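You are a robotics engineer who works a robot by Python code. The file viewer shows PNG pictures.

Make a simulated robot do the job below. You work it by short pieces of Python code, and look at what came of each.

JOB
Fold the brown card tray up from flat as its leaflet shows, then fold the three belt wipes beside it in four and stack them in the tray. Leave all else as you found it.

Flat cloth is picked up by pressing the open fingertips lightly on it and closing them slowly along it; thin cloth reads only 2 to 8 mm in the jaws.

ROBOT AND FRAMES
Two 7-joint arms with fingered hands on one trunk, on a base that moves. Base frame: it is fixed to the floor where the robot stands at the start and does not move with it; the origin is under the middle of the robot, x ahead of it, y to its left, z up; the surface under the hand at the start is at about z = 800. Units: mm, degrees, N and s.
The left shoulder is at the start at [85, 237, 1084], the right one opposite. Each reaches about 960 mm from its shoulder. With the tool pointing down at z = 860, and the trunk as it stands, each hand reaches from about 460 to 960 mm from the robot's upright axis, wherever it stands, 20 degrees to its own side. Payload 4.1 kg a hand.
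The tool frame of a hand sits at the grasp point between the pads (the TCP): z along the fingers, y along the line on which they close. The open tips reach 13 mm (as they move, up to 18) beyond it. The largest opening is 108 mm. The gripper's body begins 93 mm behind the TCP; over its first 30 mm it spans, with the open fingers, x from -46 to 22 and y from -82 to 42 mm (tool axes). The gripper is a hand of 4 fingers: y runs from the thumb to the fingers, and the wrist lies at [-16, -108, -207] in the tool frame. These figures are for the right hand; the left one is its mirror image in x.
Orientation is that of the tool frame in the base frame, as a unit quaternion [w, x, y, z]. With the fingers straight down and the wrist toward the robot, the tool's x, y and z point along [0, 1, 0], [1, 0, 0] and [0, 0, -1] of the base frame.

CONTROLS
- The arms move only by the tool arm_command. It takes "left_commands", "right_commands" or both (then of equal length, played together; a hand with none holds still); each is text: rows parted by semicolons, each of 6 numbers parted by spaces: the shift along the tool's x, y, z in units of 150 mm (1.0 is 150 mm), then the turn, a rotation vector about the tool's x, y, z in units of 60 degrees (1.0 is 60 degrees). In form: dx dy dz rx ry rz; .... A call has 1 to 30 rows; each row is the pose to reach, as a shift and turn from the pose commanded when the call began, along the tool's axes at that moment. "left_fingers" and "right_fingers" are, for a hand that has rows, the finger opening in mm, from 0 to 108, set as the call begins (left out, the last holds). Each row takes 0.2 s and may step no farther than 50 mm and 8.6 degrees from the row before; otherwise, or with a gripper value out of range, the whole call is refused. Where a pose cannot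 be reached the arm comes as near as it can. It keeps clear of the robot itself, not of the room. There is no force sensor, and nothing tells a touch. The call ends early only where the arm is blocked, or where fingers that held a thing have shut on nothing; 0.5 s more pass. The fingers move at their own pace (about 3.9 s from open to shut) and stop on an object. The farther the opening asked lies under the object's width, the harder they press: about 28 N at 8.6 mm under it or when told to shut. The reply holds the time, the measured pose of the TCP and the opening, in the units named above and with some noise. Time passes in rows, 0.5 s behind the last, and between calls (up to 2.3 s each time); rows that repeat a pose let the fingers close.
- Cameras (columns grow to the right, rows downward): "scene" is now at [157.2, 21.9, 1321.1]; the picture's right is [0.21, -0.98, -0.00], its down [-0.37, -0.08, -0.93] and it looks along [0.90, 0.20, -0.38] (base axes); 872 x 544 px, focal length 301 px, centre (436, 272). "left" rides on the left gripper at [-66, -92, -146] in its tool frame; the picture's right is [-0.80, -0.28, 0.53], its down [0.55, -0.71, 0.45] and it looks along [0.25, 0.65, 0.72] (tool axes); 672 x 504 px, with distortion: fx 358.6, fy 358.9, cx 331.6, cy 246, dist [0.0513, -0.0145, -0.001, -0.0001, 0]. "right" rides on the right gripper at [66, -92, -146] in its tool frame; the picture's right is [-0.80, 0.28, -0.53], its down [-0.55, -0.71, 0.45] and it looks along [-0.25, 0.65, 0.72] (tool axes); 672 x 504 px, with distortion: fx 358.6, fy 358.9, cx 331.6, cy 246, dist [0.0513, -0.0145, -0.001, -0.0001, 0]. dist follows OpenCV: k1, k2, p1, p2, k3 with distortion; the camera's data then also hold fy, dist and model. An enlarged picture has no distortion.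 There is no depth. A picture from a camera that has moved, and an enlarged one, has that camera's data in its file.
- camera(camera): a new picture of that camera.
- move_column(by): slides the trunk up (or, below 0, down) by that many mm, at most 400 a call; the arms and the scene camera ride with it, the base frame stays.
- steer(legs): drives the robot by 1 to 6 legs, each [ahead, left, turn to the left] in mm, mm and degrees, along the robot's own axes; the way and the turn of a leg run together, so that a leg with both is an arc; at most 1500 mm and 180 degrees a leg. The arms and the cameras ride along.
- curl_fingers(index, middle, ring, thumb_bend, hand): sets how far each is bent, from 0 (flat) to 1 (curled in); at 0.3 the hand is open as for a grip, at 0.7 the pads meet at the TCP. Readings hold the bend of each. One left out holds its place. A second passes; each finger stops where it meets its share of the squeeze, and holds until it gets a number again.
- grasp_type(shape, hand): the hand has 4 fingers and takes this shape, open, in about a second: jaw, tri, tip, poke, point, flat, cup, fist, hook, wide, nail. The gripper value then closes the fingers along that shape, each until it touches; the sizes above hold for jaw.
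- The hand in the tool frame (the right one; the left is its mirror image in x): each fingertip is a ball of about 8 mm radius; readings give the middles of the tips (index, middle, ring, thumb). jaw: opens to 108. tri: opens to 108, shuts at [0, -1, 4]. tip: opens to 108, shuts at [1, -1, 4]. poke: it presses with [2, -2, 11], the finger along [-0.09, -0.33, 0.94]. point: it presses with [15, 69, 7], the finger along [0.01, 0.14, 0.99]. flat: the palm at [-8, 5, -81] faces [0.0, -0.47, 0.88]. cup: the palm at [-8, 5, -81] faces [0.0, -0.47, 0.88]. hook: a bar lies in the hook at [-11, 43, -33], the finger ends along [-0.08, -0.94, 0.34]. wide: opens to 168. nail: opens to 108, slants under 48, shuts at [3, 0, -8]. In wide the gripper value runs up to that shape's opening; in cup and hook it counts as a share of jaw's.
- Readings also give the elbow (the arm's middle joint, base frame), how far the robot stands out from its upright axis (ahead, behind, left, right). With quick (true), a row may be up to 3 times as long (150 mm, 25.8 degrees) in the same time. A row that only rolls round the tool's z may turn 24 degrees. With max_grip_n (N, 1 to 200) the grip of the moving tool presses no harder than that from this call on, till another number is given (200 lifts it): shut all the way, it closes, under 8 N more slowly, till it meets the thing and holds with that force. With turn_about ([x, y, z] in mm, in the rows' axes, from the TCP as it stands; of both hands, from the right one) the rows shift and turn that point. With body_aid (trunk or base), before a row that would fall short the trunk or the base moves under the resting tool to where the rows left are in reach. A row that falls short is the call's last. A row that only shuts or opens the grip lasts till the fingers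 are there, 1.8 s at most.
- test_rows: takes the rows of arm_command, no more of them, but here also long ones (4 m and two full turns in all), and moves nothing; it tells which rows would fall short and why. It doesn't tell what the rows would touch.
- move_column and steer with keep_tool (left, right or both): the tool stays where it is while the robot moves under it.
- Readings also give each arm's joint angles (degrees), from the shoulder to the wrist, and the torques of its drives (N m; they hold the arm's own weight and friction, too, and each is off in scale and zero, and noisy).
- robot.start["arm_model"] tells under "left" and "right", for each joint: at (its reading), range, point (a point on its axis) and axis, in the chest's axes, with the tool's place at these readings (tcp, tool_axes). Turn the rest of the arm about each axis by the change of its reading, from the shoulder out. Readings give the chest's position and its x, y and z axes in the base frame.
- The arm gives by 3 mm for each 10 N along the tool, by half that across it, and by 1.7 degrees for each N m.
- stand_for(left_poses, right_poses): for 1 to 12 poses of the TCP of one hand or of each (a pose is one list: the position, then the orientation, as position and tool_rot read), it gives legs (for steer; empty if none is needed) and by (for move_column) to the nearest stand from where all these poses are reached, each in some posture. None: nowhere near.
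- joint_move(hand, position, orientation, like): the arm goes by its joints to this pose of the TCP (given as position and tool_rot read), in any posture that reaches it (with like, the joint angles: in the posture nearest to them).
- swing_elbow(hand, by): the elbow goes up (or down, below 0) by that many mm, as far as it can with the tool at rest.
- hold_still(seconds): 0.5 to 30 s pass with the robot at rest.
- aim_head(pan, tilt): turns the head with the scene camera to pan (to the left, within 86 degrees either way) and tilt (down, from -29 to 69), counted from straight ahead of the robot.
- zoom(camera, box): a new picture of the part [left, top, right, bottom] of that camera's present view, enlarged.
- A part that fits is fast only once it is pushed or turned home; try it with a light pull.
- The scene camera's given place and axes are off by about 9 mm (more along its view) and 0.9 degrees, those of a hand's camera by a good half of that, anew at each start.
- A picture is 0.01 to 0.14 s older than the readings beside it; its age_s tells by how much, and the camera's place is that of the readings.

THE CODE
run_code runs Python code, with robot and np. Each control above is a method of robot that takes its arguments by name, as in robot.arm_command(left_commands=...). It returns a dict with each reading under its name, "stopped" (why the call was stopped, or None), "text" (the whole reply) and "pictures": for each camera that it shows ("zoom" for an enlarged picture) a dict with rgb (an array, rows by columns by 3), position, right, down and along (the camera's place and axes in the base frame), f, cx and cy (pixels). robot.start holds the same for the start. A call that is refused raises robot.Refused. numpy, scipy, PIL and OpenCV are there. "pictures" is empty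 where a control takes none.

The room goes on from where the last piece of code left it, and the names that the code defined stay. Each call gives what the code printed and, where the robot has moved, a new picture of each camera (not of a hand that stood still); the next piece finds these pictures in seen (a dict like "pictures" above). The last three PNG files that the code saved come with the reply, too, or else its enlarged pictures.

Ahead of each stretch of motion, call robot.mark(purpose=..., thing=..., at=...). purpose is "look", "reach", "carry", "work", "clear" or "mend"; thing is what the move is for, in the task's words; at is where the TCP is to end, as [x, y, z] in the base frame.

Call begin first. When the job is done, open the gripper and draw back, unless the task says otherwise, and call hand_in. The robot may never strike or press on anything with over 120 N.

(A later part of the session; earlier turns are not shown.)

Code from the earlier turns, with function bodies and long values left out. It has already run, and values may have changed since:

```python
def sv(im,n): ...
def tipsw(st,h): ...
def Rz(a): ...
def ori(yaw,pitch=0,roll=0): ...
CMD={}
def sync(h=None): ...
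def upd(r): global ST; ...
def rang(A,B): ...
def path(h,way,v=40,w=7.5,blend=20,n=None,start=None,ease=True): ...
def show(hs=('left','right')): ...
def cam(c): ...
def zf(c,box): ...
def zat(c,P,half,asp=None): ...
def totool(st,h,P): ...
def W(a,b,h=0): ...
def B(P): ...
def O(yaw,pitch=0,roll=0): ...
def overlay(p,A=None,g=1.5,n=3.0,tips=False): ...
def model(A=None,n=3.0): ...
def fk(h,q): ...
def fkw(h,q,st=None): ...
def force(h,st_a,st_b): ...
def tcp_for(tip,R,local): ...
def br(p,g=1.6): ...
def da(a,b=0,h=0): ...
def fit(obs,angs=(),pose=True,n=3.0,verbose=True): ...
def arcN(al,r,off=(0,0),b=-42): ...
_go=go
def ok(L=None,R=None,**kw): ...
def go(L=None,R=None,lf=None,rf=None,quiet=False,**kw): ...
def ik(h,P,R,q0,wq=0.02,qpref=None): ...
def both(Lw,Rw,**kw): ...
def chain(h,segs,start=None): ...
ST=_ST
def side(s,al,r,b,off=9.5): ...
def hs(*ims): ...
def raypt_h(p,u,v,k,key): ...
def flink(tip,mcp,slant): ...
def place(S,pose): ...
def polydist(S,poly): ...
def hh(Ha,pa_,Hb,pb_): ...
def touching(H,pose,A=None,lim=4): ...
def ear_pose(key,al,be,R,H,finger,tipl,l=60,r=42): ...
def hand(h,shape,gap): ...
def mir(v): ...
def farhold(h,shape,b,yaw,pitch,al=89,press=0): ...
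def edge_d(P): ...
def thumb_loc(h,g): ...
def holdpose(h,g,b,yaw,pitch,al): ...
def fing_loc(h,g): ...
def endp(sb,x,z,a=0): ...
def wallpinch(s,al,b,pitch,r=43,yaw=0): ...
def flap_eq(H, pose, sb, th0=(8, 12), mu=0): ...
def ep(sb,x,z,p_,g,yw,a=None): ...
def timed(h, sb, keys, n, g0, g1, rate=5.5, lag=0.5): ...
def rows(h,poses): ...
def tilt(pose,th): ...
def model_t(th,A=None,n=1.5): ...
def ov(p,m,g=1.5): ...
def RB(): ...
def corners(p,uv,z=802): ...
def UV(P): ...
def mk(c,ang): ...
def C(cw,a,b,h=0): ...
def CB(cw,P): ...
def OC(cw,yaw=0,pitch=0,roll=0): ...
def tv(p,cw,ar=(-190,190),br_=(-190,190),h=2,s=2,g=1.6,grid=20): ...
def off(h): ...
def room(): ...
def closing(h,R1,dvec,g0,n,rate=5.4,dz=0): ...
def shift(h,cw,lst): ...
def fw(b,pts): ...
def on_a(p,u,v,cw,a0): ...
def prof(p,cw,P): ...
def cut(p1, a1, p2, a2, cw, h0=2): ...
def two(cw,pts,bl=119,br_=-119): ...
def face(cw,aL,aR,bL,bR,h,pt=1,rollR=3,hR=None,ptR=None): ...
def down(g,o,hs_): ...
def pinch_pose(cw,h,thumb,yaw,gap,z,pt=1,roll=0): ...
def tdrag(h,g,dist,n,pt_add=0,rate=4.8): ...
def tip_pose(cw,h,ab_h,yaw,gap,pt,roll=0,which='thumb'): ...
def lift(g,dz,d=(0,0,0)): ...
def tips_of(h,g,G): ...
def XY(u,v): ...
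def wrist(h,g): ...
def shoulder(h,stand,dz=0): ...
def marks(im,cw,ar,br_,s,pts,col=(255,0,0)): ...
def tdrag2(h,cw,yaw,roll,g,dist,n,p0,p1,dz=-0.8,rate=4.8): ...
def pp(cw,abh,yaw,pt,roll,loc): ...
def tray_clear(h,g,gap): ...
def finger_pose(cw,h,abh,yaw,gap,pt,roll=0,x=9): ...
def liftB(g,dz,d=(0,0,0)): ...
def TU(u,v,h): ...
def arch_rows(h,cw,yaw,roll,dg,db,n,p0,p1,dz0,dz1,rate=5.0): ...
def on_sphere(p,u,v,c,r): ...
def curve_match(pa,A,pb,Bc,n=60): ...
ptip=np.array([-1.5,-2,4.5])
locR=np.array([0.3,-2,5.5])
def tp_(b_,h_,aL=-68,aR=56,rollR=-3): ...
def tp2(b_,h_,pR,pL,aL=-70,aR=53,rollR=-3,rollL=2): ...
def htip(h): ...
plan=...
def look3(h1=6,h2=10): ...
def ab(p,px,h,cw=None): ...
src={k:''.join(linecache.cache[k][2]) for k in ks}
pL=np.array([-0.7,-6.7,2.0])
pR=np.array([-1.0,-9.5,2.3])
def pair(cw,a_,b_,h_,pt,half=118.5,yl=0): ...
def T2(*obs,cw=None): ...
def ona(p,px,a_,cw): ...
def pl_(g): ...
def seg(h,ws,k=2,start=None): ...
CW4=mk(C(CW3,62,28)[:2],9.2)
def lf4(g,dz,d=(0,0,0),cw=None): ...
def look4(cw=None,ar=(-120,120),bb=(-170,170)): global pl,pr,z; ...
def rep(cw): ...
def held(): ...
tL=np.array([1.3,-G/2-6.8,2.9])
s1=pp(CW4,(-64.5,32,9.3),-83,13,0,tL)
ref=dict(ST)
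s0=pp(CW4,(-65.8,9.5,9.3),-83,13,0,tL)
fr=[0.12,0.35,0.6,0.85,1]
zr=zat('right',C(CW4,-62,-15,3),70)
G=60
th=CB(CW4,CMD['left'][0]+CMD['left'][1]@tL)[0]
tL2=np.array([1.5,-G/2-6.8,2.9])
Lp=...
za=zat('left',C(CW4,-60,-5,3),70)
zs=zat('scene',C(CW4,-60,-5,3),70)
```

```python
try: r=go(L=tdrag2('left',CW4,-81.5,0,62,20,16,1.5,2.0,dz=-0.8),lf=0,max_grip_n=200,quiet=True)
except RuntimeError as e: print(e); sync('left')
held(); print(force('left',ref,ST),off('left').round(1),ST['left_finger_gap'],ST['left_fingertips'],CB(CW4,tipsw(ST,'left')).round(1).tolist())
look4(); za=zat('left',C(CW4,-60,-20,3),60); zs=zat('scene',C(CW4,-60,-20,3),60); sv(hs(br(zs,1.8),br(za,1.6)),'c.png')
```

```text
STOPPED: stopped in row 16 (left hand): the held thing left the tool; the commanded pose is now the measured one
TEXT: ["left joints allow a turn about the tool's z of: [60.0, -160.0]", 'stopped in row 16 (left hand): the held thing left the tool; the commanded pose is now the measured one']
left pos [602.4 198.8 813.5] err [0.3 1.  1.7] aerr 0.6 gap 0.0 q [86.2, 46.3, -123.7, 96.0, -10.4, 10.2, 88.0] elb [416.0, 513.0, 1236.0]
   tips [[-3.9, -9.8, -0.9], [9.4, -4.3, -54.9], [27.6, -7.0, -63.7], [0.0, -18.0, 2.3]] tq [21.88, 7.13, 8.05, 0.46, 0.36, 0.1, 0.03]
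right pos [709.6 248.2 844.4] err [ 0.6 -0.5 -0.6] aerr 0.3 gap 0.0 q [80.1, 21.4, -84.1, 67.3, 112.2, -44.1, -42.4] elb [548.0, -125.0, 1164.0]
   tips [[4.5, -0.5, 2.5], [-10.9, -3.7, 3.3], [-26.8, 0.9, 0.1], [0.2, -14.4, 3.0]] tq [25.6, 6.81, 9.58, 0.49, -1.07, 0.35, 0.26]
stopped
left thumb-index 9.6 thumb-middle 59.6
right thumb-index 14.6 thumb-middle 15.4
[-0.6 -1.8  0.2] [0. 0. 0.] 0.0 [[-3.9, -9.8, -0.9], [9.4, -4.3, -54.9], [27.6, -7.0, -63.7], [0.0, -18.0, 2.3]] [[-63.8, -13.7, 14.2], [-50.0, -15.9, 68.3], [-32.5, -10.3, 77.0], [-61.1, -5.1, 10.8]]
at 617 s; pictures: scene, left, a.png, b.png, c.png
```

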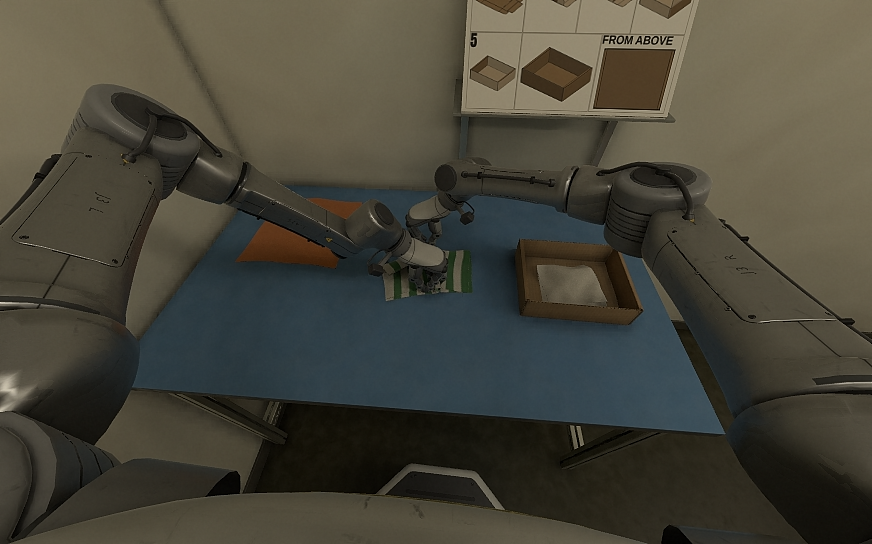

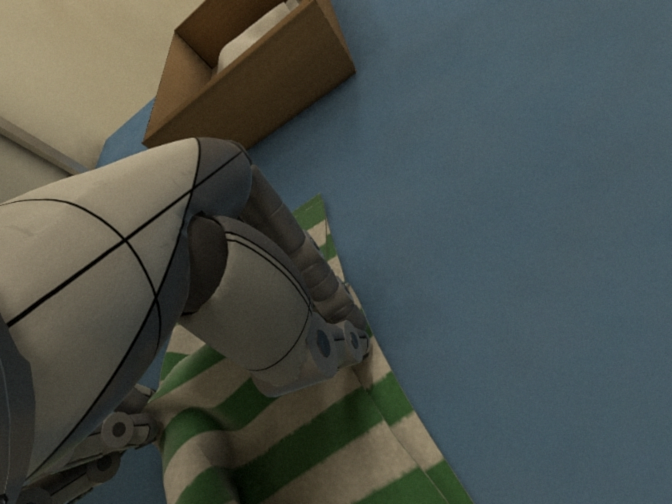

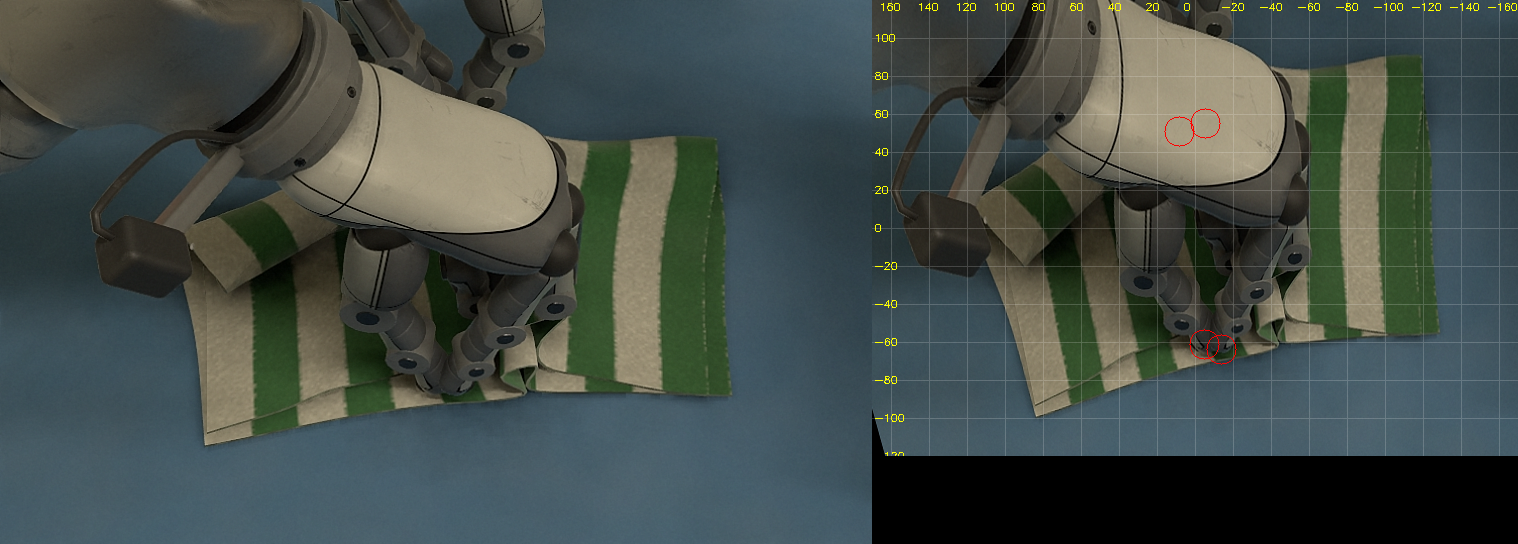

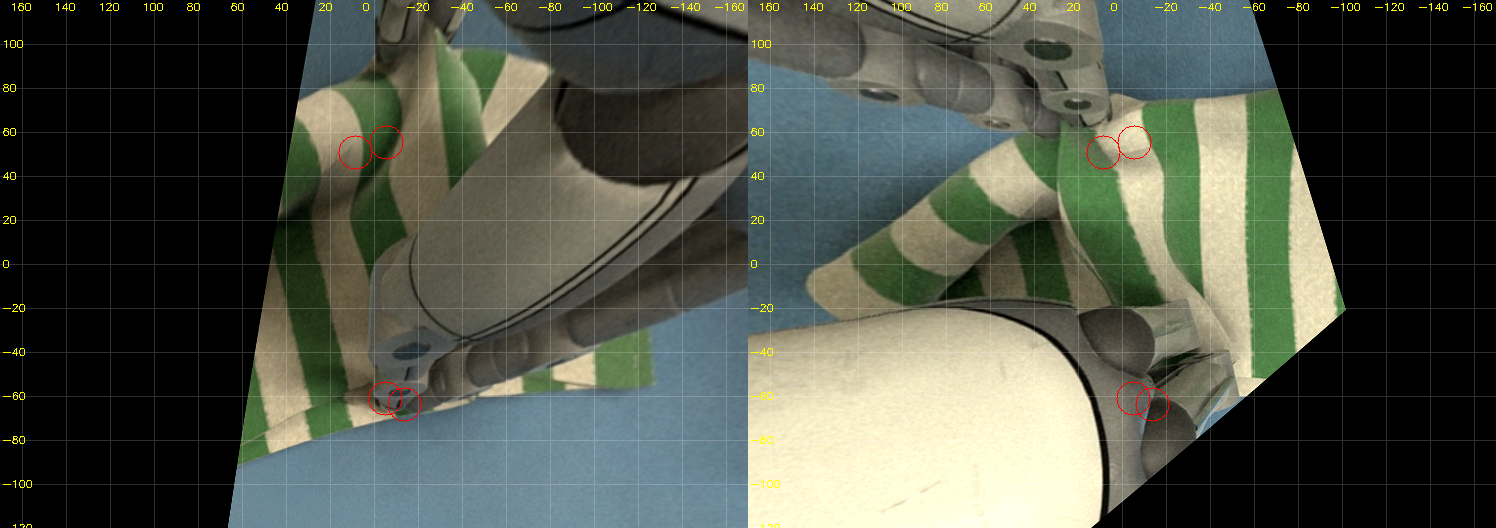

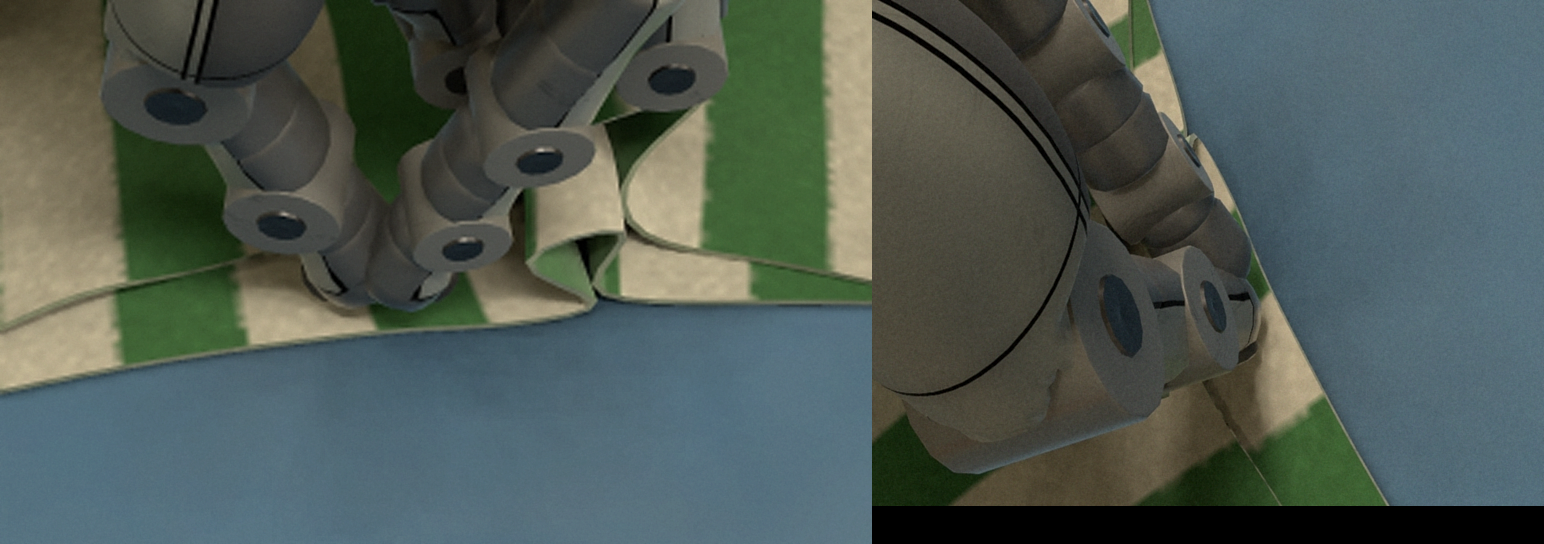

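```python
sync('left'); ref2=dict(ST); c0=CMD['left']; q0=CB(CW4,c0[0])[0]; print(q0)
fr=[0.06,0.2,0.38,0.56,0.74,0.9,1]
g0=(C(CW4,q0[0],q0[1],q0[2]-2.2),OC(CW4,-81.5,3,0))
Lp=[g0]+[(g0[0]+Rz(CW4['ang'])@np.array([-3*f,46*f,0]),OC(CW4,-81.5-4*f,3,0)) for f in fr]
robot.mark(purpose='mend',thing='green striped belt wipe, lower layer at the middle',at=[float(x) for x in Lp[-1][0].round()])
try: r=go(Lp,quiet=True)
except RuntimeError as e: print(e); sync('left')
print(force('left',ref,ST),off('left').round(1),CB(CW4,tipsw(ST,'left')).round(1).tolist())
look4(); za=zat('left',C(CW4,-60,-5,3),70); zs=zat('scene',C(CW4,-60,-5,3),70); sv(hs(br(zs,1.8),br(za,1.6)),'c.png')
```

```text
[-58.44531306 -22.87199154  13.5       ]
TEXT: ["left joints allow a turn about the tool's z of: [90.0, -170.0]"]
[ 0.2 -5.5  4.6] [ 0.2 -1.4  2. ] [[-66.3, 30.8, 12.8], [-53.3, 28.1, 75.9], [-35.4, 32.4, 84.1], [-62.7, 37.6, 10.1]]
at 619 s; pictures: scene, left, a.png, b.png, c.png
```

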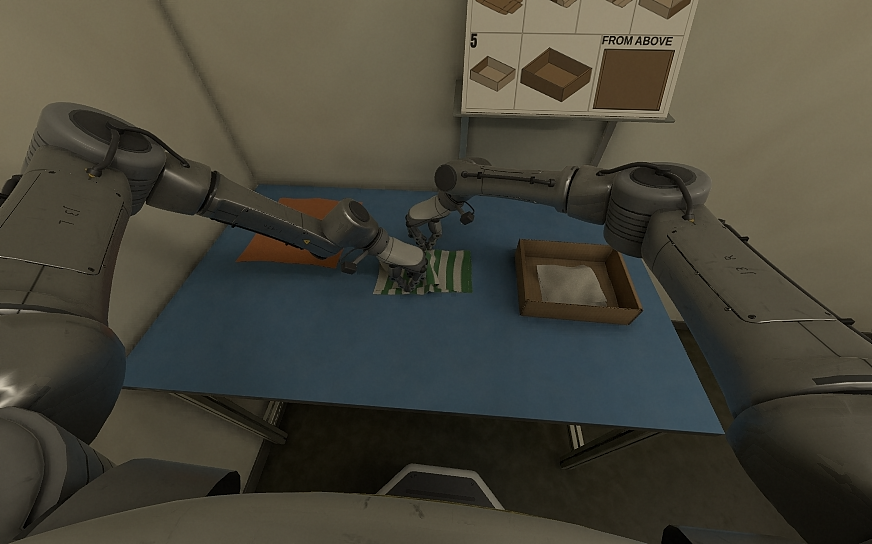

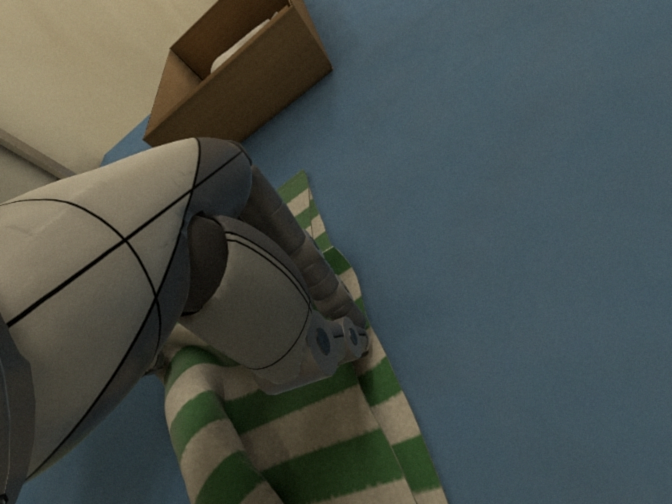

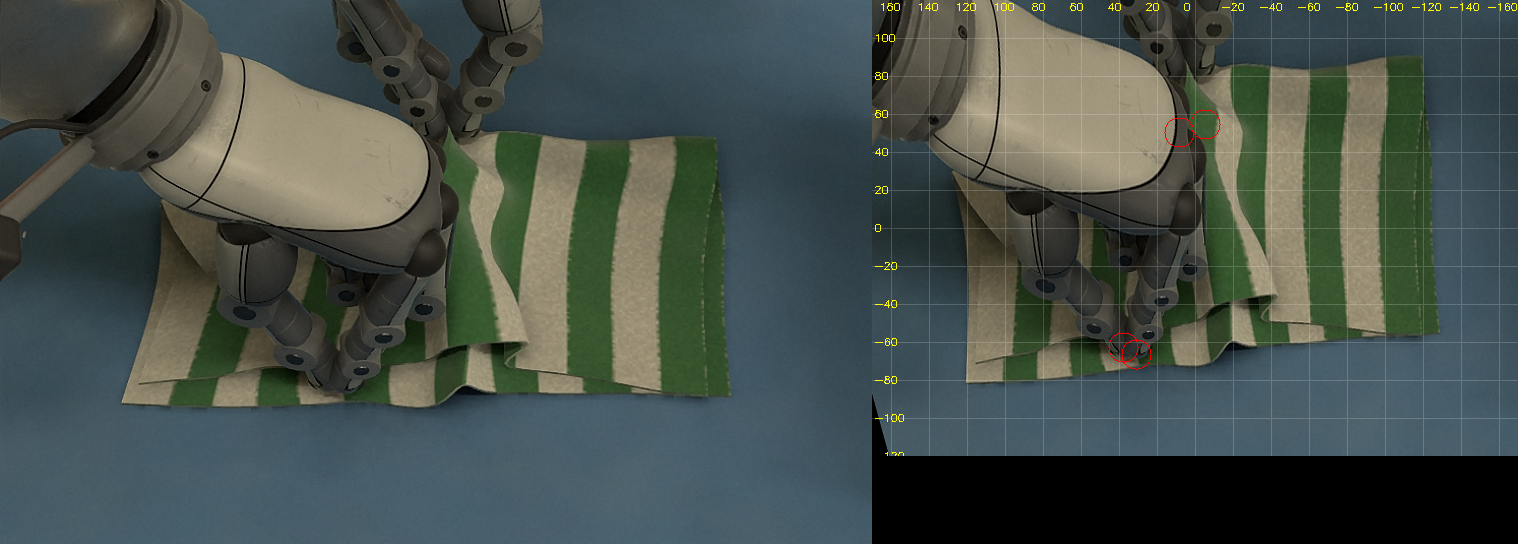

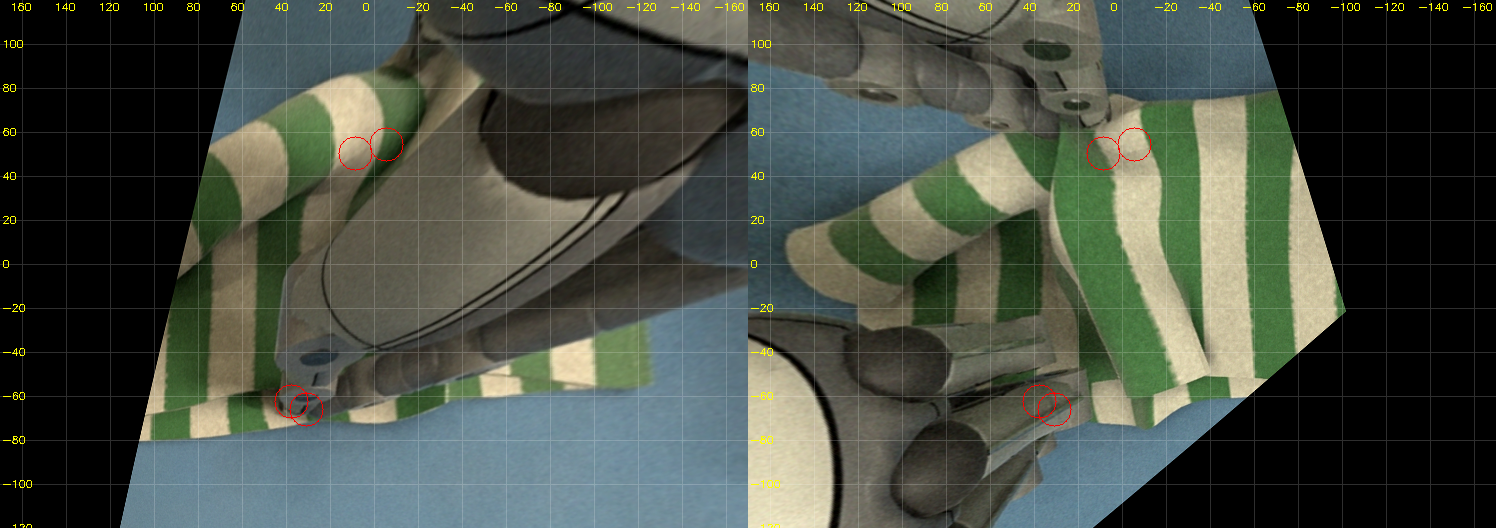

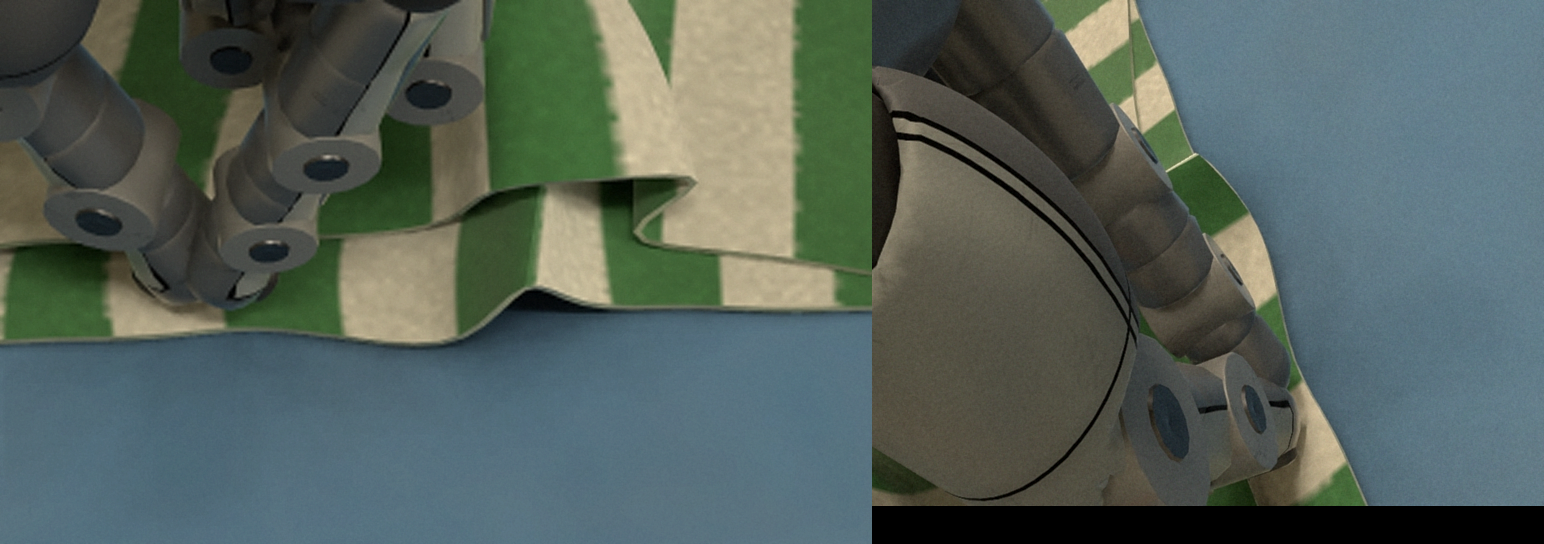

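```python
import inspect
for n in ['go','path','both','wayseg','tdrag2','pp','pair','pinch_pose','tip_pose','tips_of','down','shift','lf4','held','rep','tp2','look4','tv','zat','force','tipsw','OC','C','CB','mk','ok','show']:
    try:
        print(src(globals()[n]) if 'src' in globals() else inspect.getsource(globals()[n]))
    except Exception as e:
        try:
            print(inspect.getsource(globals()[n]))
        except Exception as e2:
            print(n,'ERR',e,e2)
```

```text
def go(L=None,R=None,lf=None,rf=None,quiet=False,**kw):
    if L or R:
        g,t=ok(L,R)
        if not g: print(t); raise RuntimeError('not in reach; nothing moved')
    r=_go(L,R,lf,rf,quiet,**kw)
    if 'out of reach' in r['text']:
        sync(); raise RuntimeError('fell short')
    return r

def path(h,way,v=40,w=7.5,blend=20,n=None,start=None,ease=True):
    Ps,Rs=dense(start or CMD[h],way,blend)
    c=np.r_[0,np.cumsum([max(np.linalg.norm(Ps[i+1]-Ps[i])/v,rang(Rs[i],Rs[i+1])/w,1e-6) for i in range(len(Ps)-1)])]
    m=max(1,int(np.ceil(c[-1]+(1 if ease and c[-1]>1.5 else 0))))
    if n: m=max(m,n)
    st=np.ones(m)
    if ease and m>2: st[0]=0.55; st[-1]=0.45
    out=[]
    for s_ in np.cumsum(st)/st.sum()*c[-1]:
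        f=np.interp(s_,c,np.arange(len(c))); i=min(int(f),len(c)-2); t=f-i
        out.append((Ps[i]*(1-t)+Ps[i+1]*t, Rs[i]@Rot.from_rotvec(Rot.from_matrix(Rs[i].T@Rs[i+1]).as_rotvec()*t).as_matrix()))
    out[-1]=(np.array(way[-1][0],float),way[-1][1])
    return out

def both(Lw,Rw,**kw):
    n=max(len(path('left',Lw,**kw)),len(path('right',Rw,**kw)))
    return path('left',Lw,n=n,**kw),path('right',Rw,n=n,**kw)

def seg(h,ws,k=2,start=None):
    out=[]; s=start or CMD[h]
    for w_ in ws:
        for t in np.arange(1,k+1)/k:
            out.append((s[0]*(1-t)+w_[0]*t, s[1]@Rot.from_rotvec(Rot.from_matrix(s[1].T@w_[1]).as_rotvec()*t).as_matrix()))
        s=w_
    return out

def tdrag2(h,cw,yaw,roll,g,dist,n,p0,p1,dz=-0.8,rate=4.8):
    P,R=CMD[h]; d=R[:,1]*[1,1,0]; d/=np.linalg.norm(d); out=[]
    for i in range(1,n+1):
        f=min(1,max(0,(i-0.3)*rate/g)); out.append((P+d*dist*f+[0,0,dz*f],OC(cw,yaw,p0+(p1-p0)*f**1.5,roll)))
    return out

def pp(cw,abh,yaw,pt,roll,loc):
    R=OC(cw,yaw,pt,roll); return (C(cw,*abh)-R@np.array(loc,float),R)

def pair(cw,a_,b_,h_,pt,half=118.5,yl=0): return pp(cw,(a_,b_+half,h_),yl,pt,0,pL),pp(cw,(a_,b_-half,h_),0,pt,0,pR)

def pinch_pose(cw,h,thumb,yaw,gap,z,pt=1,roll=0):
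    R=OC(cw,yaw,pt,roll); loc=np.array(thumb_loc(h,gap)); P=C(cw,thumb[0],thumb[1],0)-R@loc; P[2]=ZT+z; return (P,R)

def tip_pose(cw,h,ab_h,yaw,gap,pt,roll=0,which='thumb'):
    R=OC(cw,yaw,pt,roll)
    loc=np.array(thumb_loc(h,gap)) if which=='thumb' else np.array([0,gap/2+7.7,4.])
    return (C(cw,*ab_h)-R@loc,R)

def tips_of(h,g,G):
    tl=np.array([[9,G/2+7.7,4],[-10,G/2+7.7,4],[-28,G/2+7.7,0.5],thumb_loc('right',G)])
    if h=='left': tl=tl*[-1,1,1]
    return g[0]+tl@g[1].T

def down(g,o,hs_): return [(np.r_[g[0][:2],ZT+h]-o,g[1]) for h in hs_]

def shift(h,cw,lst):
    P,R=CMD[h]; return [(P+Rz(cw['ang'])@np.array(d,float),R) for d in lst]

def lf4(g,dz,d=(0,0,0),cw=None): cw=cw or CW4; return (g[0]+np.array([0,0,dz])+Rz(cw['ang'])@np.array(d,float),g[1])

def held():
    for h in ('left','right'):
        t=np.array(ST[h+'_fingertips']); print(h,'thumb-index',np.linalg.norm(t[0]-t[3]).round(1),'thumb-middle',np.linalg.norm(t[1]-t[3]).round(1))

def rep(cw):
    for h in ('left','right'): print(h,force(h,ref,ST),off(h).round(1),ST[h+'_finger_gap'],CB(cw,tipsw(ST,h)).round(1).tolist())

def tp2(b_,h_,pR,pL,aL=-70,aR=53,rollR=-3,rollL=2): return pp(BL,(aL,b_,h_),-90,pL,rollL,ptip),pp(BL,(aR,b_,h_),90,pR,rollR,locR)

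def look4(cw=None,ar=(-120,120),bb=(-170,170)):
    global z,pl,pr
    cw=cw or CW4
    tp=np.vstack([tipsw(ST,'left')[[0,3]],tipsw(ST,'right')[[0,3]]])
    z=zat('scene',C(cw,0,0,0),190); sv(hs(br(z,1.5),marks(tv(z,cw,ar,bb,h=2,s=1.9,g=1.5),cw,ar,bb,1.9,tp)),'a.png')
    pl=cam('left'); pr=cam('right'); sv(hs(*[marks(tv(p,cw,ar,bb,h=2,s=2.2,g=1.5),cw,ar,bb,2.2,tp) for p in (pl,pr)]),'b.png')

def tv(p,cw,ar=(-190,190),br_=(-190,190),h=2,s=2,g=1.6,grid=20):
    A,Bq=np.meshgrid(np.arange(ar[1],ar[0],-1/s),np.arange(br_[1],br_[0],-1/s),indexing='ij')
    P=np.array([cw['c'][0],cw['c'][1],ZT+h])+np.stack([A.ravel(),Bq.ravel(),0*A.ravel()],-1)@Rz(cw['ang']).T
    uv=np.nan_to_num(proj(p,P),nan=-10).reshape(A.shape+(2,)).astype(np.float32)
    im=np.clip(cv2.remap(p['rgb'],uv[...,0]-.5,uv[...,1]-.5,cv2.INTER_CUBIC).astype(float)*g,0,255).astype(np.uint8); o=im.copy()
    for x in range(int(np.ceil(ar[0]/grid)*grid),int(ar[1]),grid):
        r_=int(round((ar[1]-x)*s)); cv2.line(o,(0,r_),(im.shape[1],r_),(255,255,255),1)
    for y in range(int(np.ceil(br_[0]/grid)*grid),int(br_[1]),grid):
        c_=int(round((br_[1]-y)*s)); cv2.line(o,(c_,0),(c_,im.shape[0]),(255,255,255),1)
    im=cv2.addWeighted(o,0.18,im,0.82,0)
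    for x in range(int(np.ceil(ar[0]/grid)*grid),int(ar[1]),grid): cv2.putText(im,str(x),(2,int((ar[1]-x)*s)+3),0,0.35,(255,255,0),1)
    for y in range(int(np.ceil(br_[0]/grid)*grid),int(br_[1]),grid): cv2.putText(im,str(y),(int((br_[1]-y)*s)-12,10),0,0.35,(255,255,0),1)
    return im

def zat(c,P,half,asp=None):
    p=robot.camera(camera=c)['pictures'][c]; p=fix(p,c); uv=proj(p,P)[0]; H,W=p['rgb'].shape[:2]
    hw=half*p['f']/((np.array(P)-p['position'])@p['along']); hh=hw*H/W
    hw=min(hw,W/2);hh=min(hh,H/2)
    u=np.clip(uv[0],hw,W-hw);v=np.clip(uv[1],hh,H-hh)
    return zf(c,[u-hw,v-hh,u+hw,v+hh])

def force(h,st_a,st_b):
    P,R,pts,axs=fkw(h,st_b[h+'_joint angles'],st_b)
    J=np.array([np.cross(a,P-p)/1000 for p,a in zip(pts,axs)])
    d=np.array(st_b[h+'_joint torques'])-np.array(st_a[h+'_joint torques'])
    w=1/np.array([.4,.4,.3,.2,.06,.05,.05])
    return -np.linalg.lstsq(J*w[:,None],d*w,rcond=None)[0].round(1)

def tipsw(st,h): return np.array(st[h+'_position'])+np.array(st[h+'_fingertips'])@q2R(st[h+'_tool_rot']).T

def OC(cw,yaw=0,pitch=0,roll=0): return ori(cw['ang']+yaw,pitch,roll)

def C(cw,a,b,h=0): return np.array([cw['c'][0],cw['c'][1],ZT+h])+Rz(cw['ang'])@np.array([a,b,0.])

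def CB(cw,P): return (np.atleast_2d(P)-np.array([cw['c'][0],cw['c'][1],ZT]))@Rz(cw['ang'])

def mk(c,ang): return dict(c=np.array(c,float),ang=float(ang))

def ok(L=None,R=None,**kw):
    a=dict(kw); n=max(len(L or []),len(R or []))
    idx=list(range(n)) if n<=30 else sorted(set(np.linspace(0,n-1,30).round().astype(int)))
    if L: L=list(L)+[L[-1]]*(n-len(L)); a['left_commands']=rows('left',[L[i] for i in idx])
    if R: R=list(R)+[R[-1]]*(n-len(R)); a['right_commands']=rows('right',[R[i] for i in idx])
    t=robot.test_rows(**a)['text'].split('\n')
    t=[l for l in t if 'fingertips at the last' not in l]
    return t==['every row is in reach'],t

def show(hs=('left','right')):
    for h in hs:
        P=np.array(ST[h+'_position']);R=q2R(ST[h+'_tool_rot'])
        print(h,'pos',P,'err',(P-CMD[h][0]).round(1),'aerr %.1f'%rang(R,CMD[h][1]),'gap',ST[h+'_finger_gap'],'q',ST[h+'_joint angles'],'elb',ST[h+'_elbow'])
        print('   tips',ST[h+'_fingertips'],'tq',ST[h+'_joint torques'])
at 619 s; pictures: none, as the robot has not moved
```

```python
print(src(_go)); print(src(thumb_loc)); print(src(ori)); print(src(look3)); print(src(sync)); print(src(off))
print(ptip,locR,pL,pR,plan)
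rep(CW4); held(); show()
look4()
```

```text
Traceback (most recent call last):
  File "code325", line 2, in <module>
    print(src(_go)); print(src(thumb_loc)); print(src(ori)); print(src(look3)); print(src(sync)); print(src(off))
          ~~~^^^^^
TypeError: 'dict' object is not callable
at 619 s; pictures: none, as the robot has not moved
```

```python
print(ptip,locR,pL,pR,plan)
rep(CW4); held(); show()
look4()
```

```text
[-1.5 -2.   4.5] [ 0.3 -2.   5.5] [-0.7 -6.7  2. ] [-1.  -9.5  2.3] [(300, 160, 28, -16), (200, 138, 46, -26), (130, 122, 50, -30), (72, 106, 50, -30), (20, 80, 40, -22), (-18, 52, 26, -12), (-40, 30, 14, -5), (-46, 21, 10, -2)]
left [ 0.2 -5.5  4.6] [ 0.2 -1.4  2. ] 0.0 [[-66.3, 30.8, 12.8], [-53.3, 28.1, 75.9], [-35.4, 32.4, 84.1], [-62.7, 37.6, 10.1]]
right [-0.1 -0.2  1.3] [ 0.  -0.5  0.1] 0.0 [[50.2, 8.4, 42.6], [65.6, 5.2, 41.7], [81.5, 9.8, 45.0], [54.5, -5.5, 41.8]]
left thumb-index 8.2 thumb-middle 67.1
right thumb-index 14.6 thumb-middle 15.4
left pos [592.3 242.3 813.3] err [ 0.2 -1.4  2. ] aerr 0.4 gap 0.0 q [82.0, 52.2, -120.5, 94.9, -12.3, 17.4, 81.1] elb [388.0, 549.0, 1225.0]
   tips [[-4.1, -9.5, 0.0], [8.6, -2.1, -62.8], [26.8, -4.4, -71.2], [0.1, -16.1, 2.3]] tq [18.92, 7.96, 4.68, -1.15, 0.08, -0.1, -0.09]
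right pos [709.  248.2 845.1] err [ 0.  -0.5  0.1] aerr 0.2 gap 0.0 q [80.1, 21.4, -84.1, 67.2, 112.2, -44.1, -42.4] elb [548.0, -125.0, 1164.0]
   tips [[4.5, -0.5, 2.5], [-10.9, -3.7, 3.3], [-26.8, 0.9, 0.1], [0.2, -14.4, 3.0]] tq [24.14, 5.91, 10.12, 0.32, -0.91, 0.32, 0.17]
at 619 s; pictures: a.png, b.png
```

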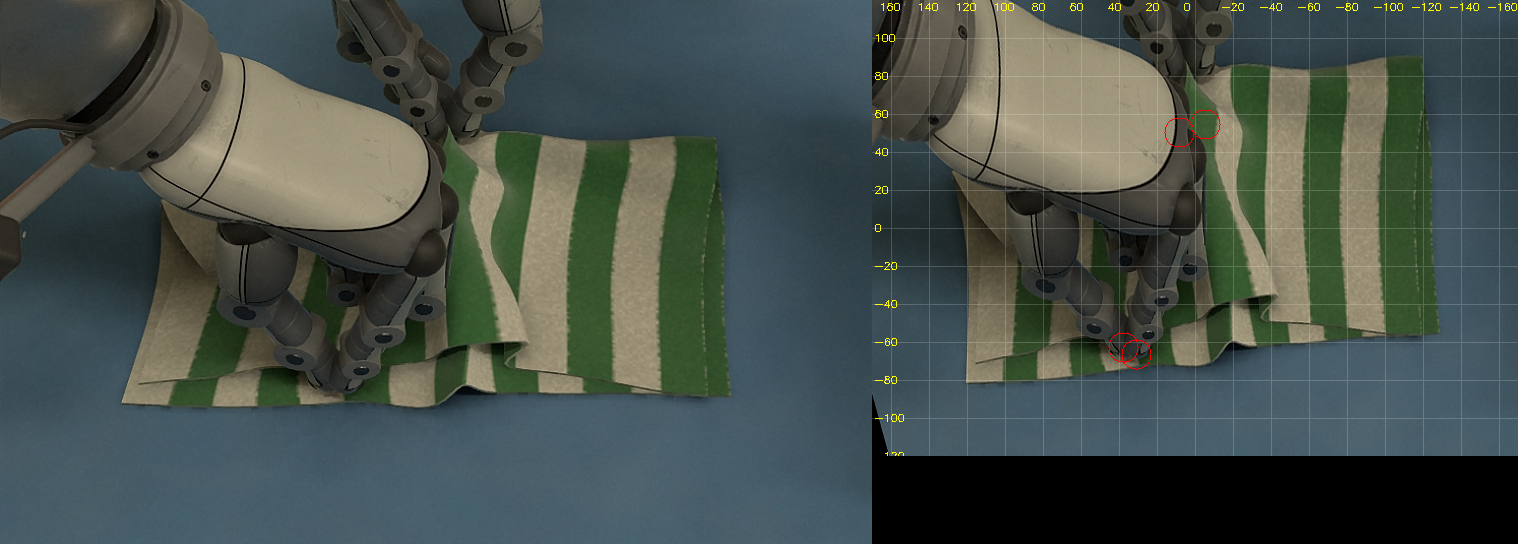

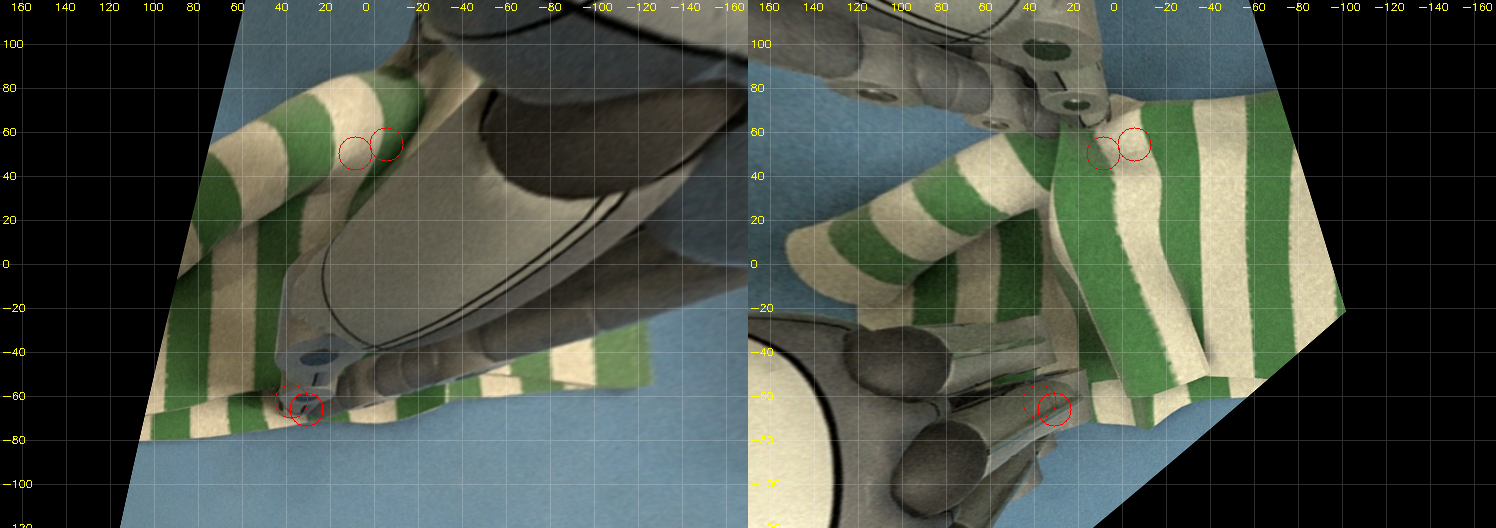

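```python
gL=pinch_pose(CW4,'left',(-64.5,30),-82,52,11.3,pt=1)
print(CB(CW4,tips_of('left',gL,52)).round(1), CB(CW4,gL[0]))
hov=lf4(gL,24)
robot.mark(purpose='mend',thing='green belt wipe',at=list(hov[0].round(0)))
go(L=path('left',[lf4(CMD['left'],18),lf4(gL,30)],v=25,blend=8),quiet=True)
upd(robot.grasp_type(shape='jaw',hand='left'))
go(L=path('left',[lf4(gL,20)],n=7),lf=52,quiet=True,max_grip_n=200)
rep(CW4); held(); look4()
```

```text
[[-67.  -38.4   7.9]
 [-48.2 -35.8   7.9]
 [-30.4 -33.2  11.4]
 [-64.5  30.    8.2]] [[-62.83146921  -3.74744957  11.3       ]]
TEXT: ["left joints allow a turn about the tool's z of: [80.0, -160.0]"]
TEXT: ["left joints allow a turn about the tool's z of: [80.0, -160.0]"]
left [-0.7 -0.7 -0.4] [-0.5  0.1 -0.3] 52.2 [[-67.4, -37.1, 27.6], [-48.8, -35.8, 27.3], [-32.0, -33.5, 31.8], [-65.3, 30.4, 27.8]]
right [-0.1  0.5 -0.1] [ 0.2 -0.1 -0.3] 0.0 [[50.4, 8.7, 42.2], [65.9, 5.6, 41.3], [81.7, 10.2, 44.6], [54.8, -5.1, 41.4]]
left thumb-index 67.5 thumb-middle 68.2
right thumb-index 14.6 thumb-middle 15.4
at 624 s; pictures: scene, left, a.png, b.png
```

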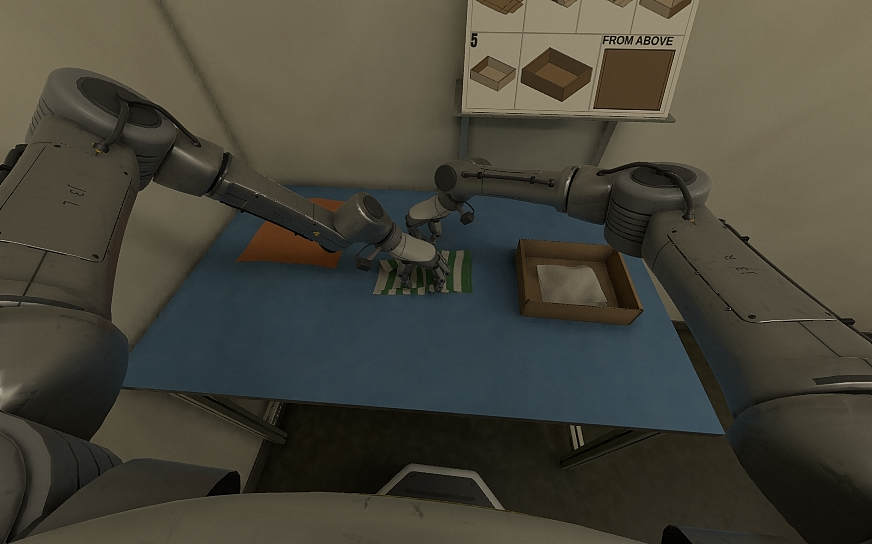

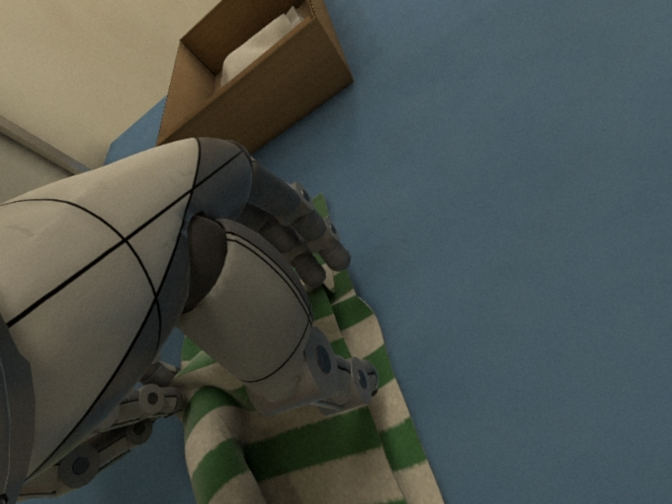

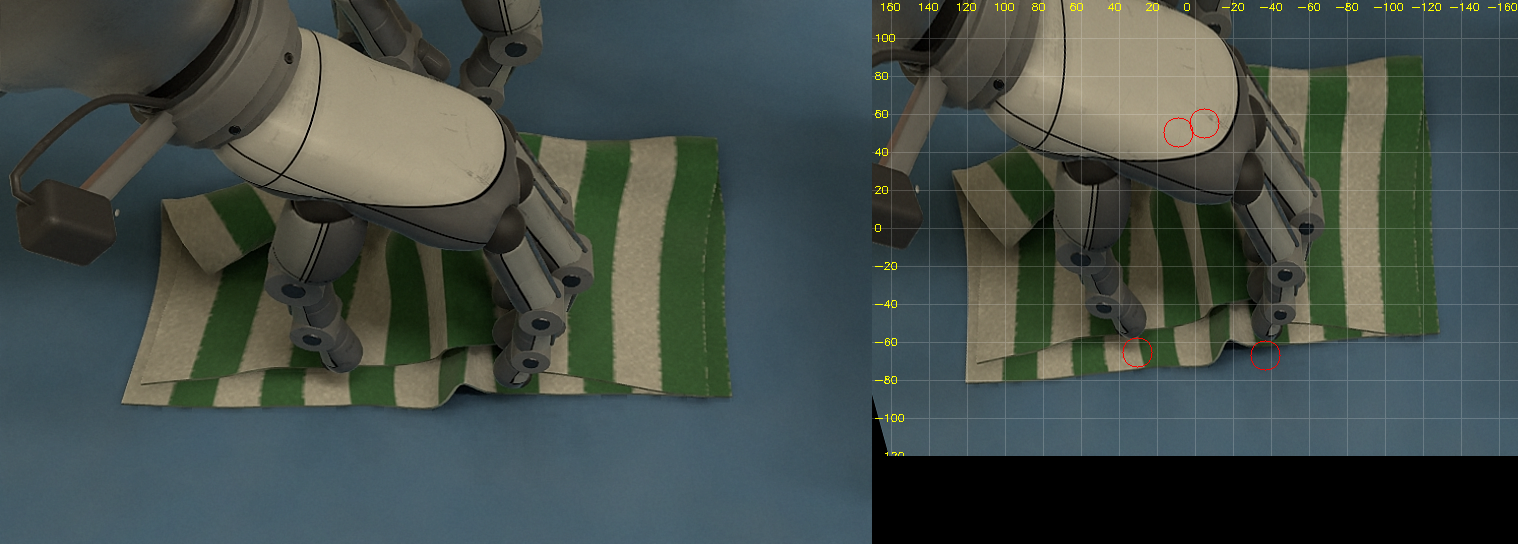

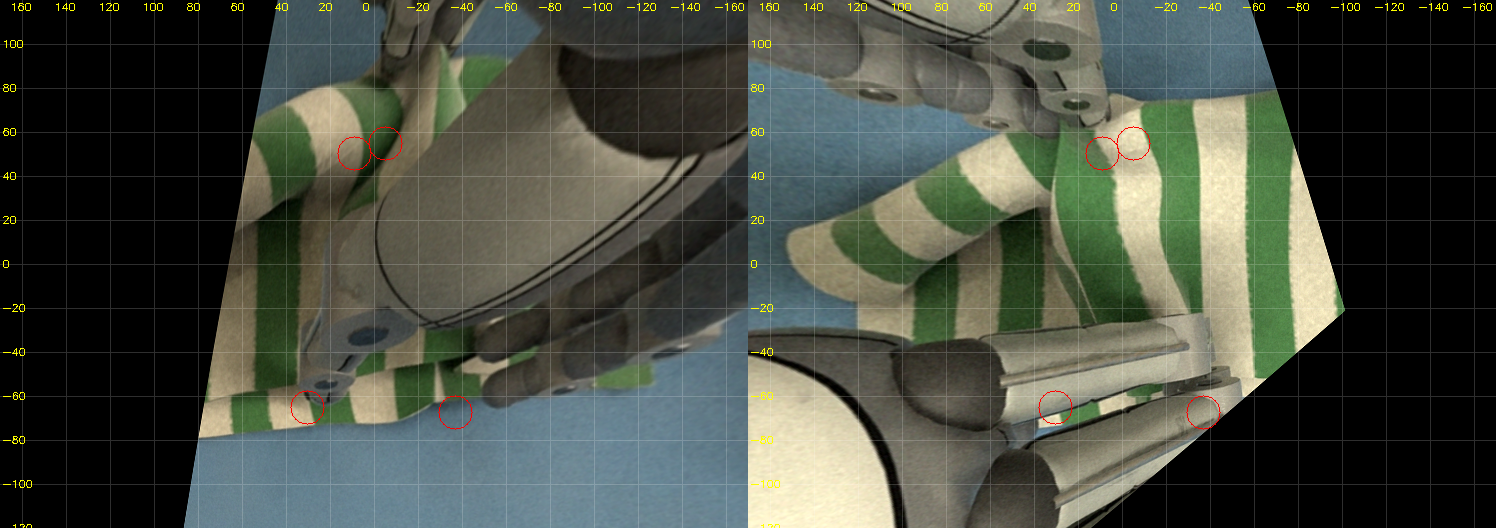

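```python
for ro in (-3,3):
    gL=pinch_pose(CW4,'left',(-65,32),-76,52,11.3,pt=1.3,roll=ro); print(ro,CB(CW4,tips_of('left',gL,52)).round(1).tolist())
ro=max((-3,3),key=lambda ro:CB(CW4,tips_of('left',pinch_pose(CW4,'left',(-65,32),-76,52,11.3,pt=1.3,roll=ro),52))[1,2])
gL=pinch_pose(CW4,'left',(-65,32),-76,52,11.3,pt=1.3,roll=ro)
robot.mark(purpose='reach',thing='green belt wipe',at=list(gL[0].round(0)))
ref=dict(ST); o=off('left')
go(L=down(gL,o,[27,20,15,12.5,11.3]),quiet=True)
rep(CW4); look4()
```

```text
-3 [[-60.4, -36.3, 8.5], [-42.0, -31.8, 7.5], [-24.4, -27.3, 10.1], [-65.0, 32.0, 7.9]]
3 [[-60.3, -36.3, 7.6], [-41.9, -31.7, 8.6], [-24.6, -27.3, 13.0], [-65.0, 32.0, 8.2]]
TEXT: ["left joints allow a turn about the tool's z of: [90.0, -150.0]"]
left [-0.7 -0.2  8.7] [ 0.3 -0.2  2. ] 52.4 [[-59.5, -35.7, 9.9], [-41.2, -32.4, 10.7], [-25.0, -28.5, 16.2], [-64.5, 31.6, 10.3]]
right [ 0.3 -0.5  0.3] [ 0.  -0.2 -0.2] 0.0 [[50.2, 8.7, 42.3], [65.6, 5.5, 41.4], [81.5, 10.1, 44.7], [54.6, -5.2, 41.5]]
at 625 s; pictures: scene, left, a.png, b.png
```

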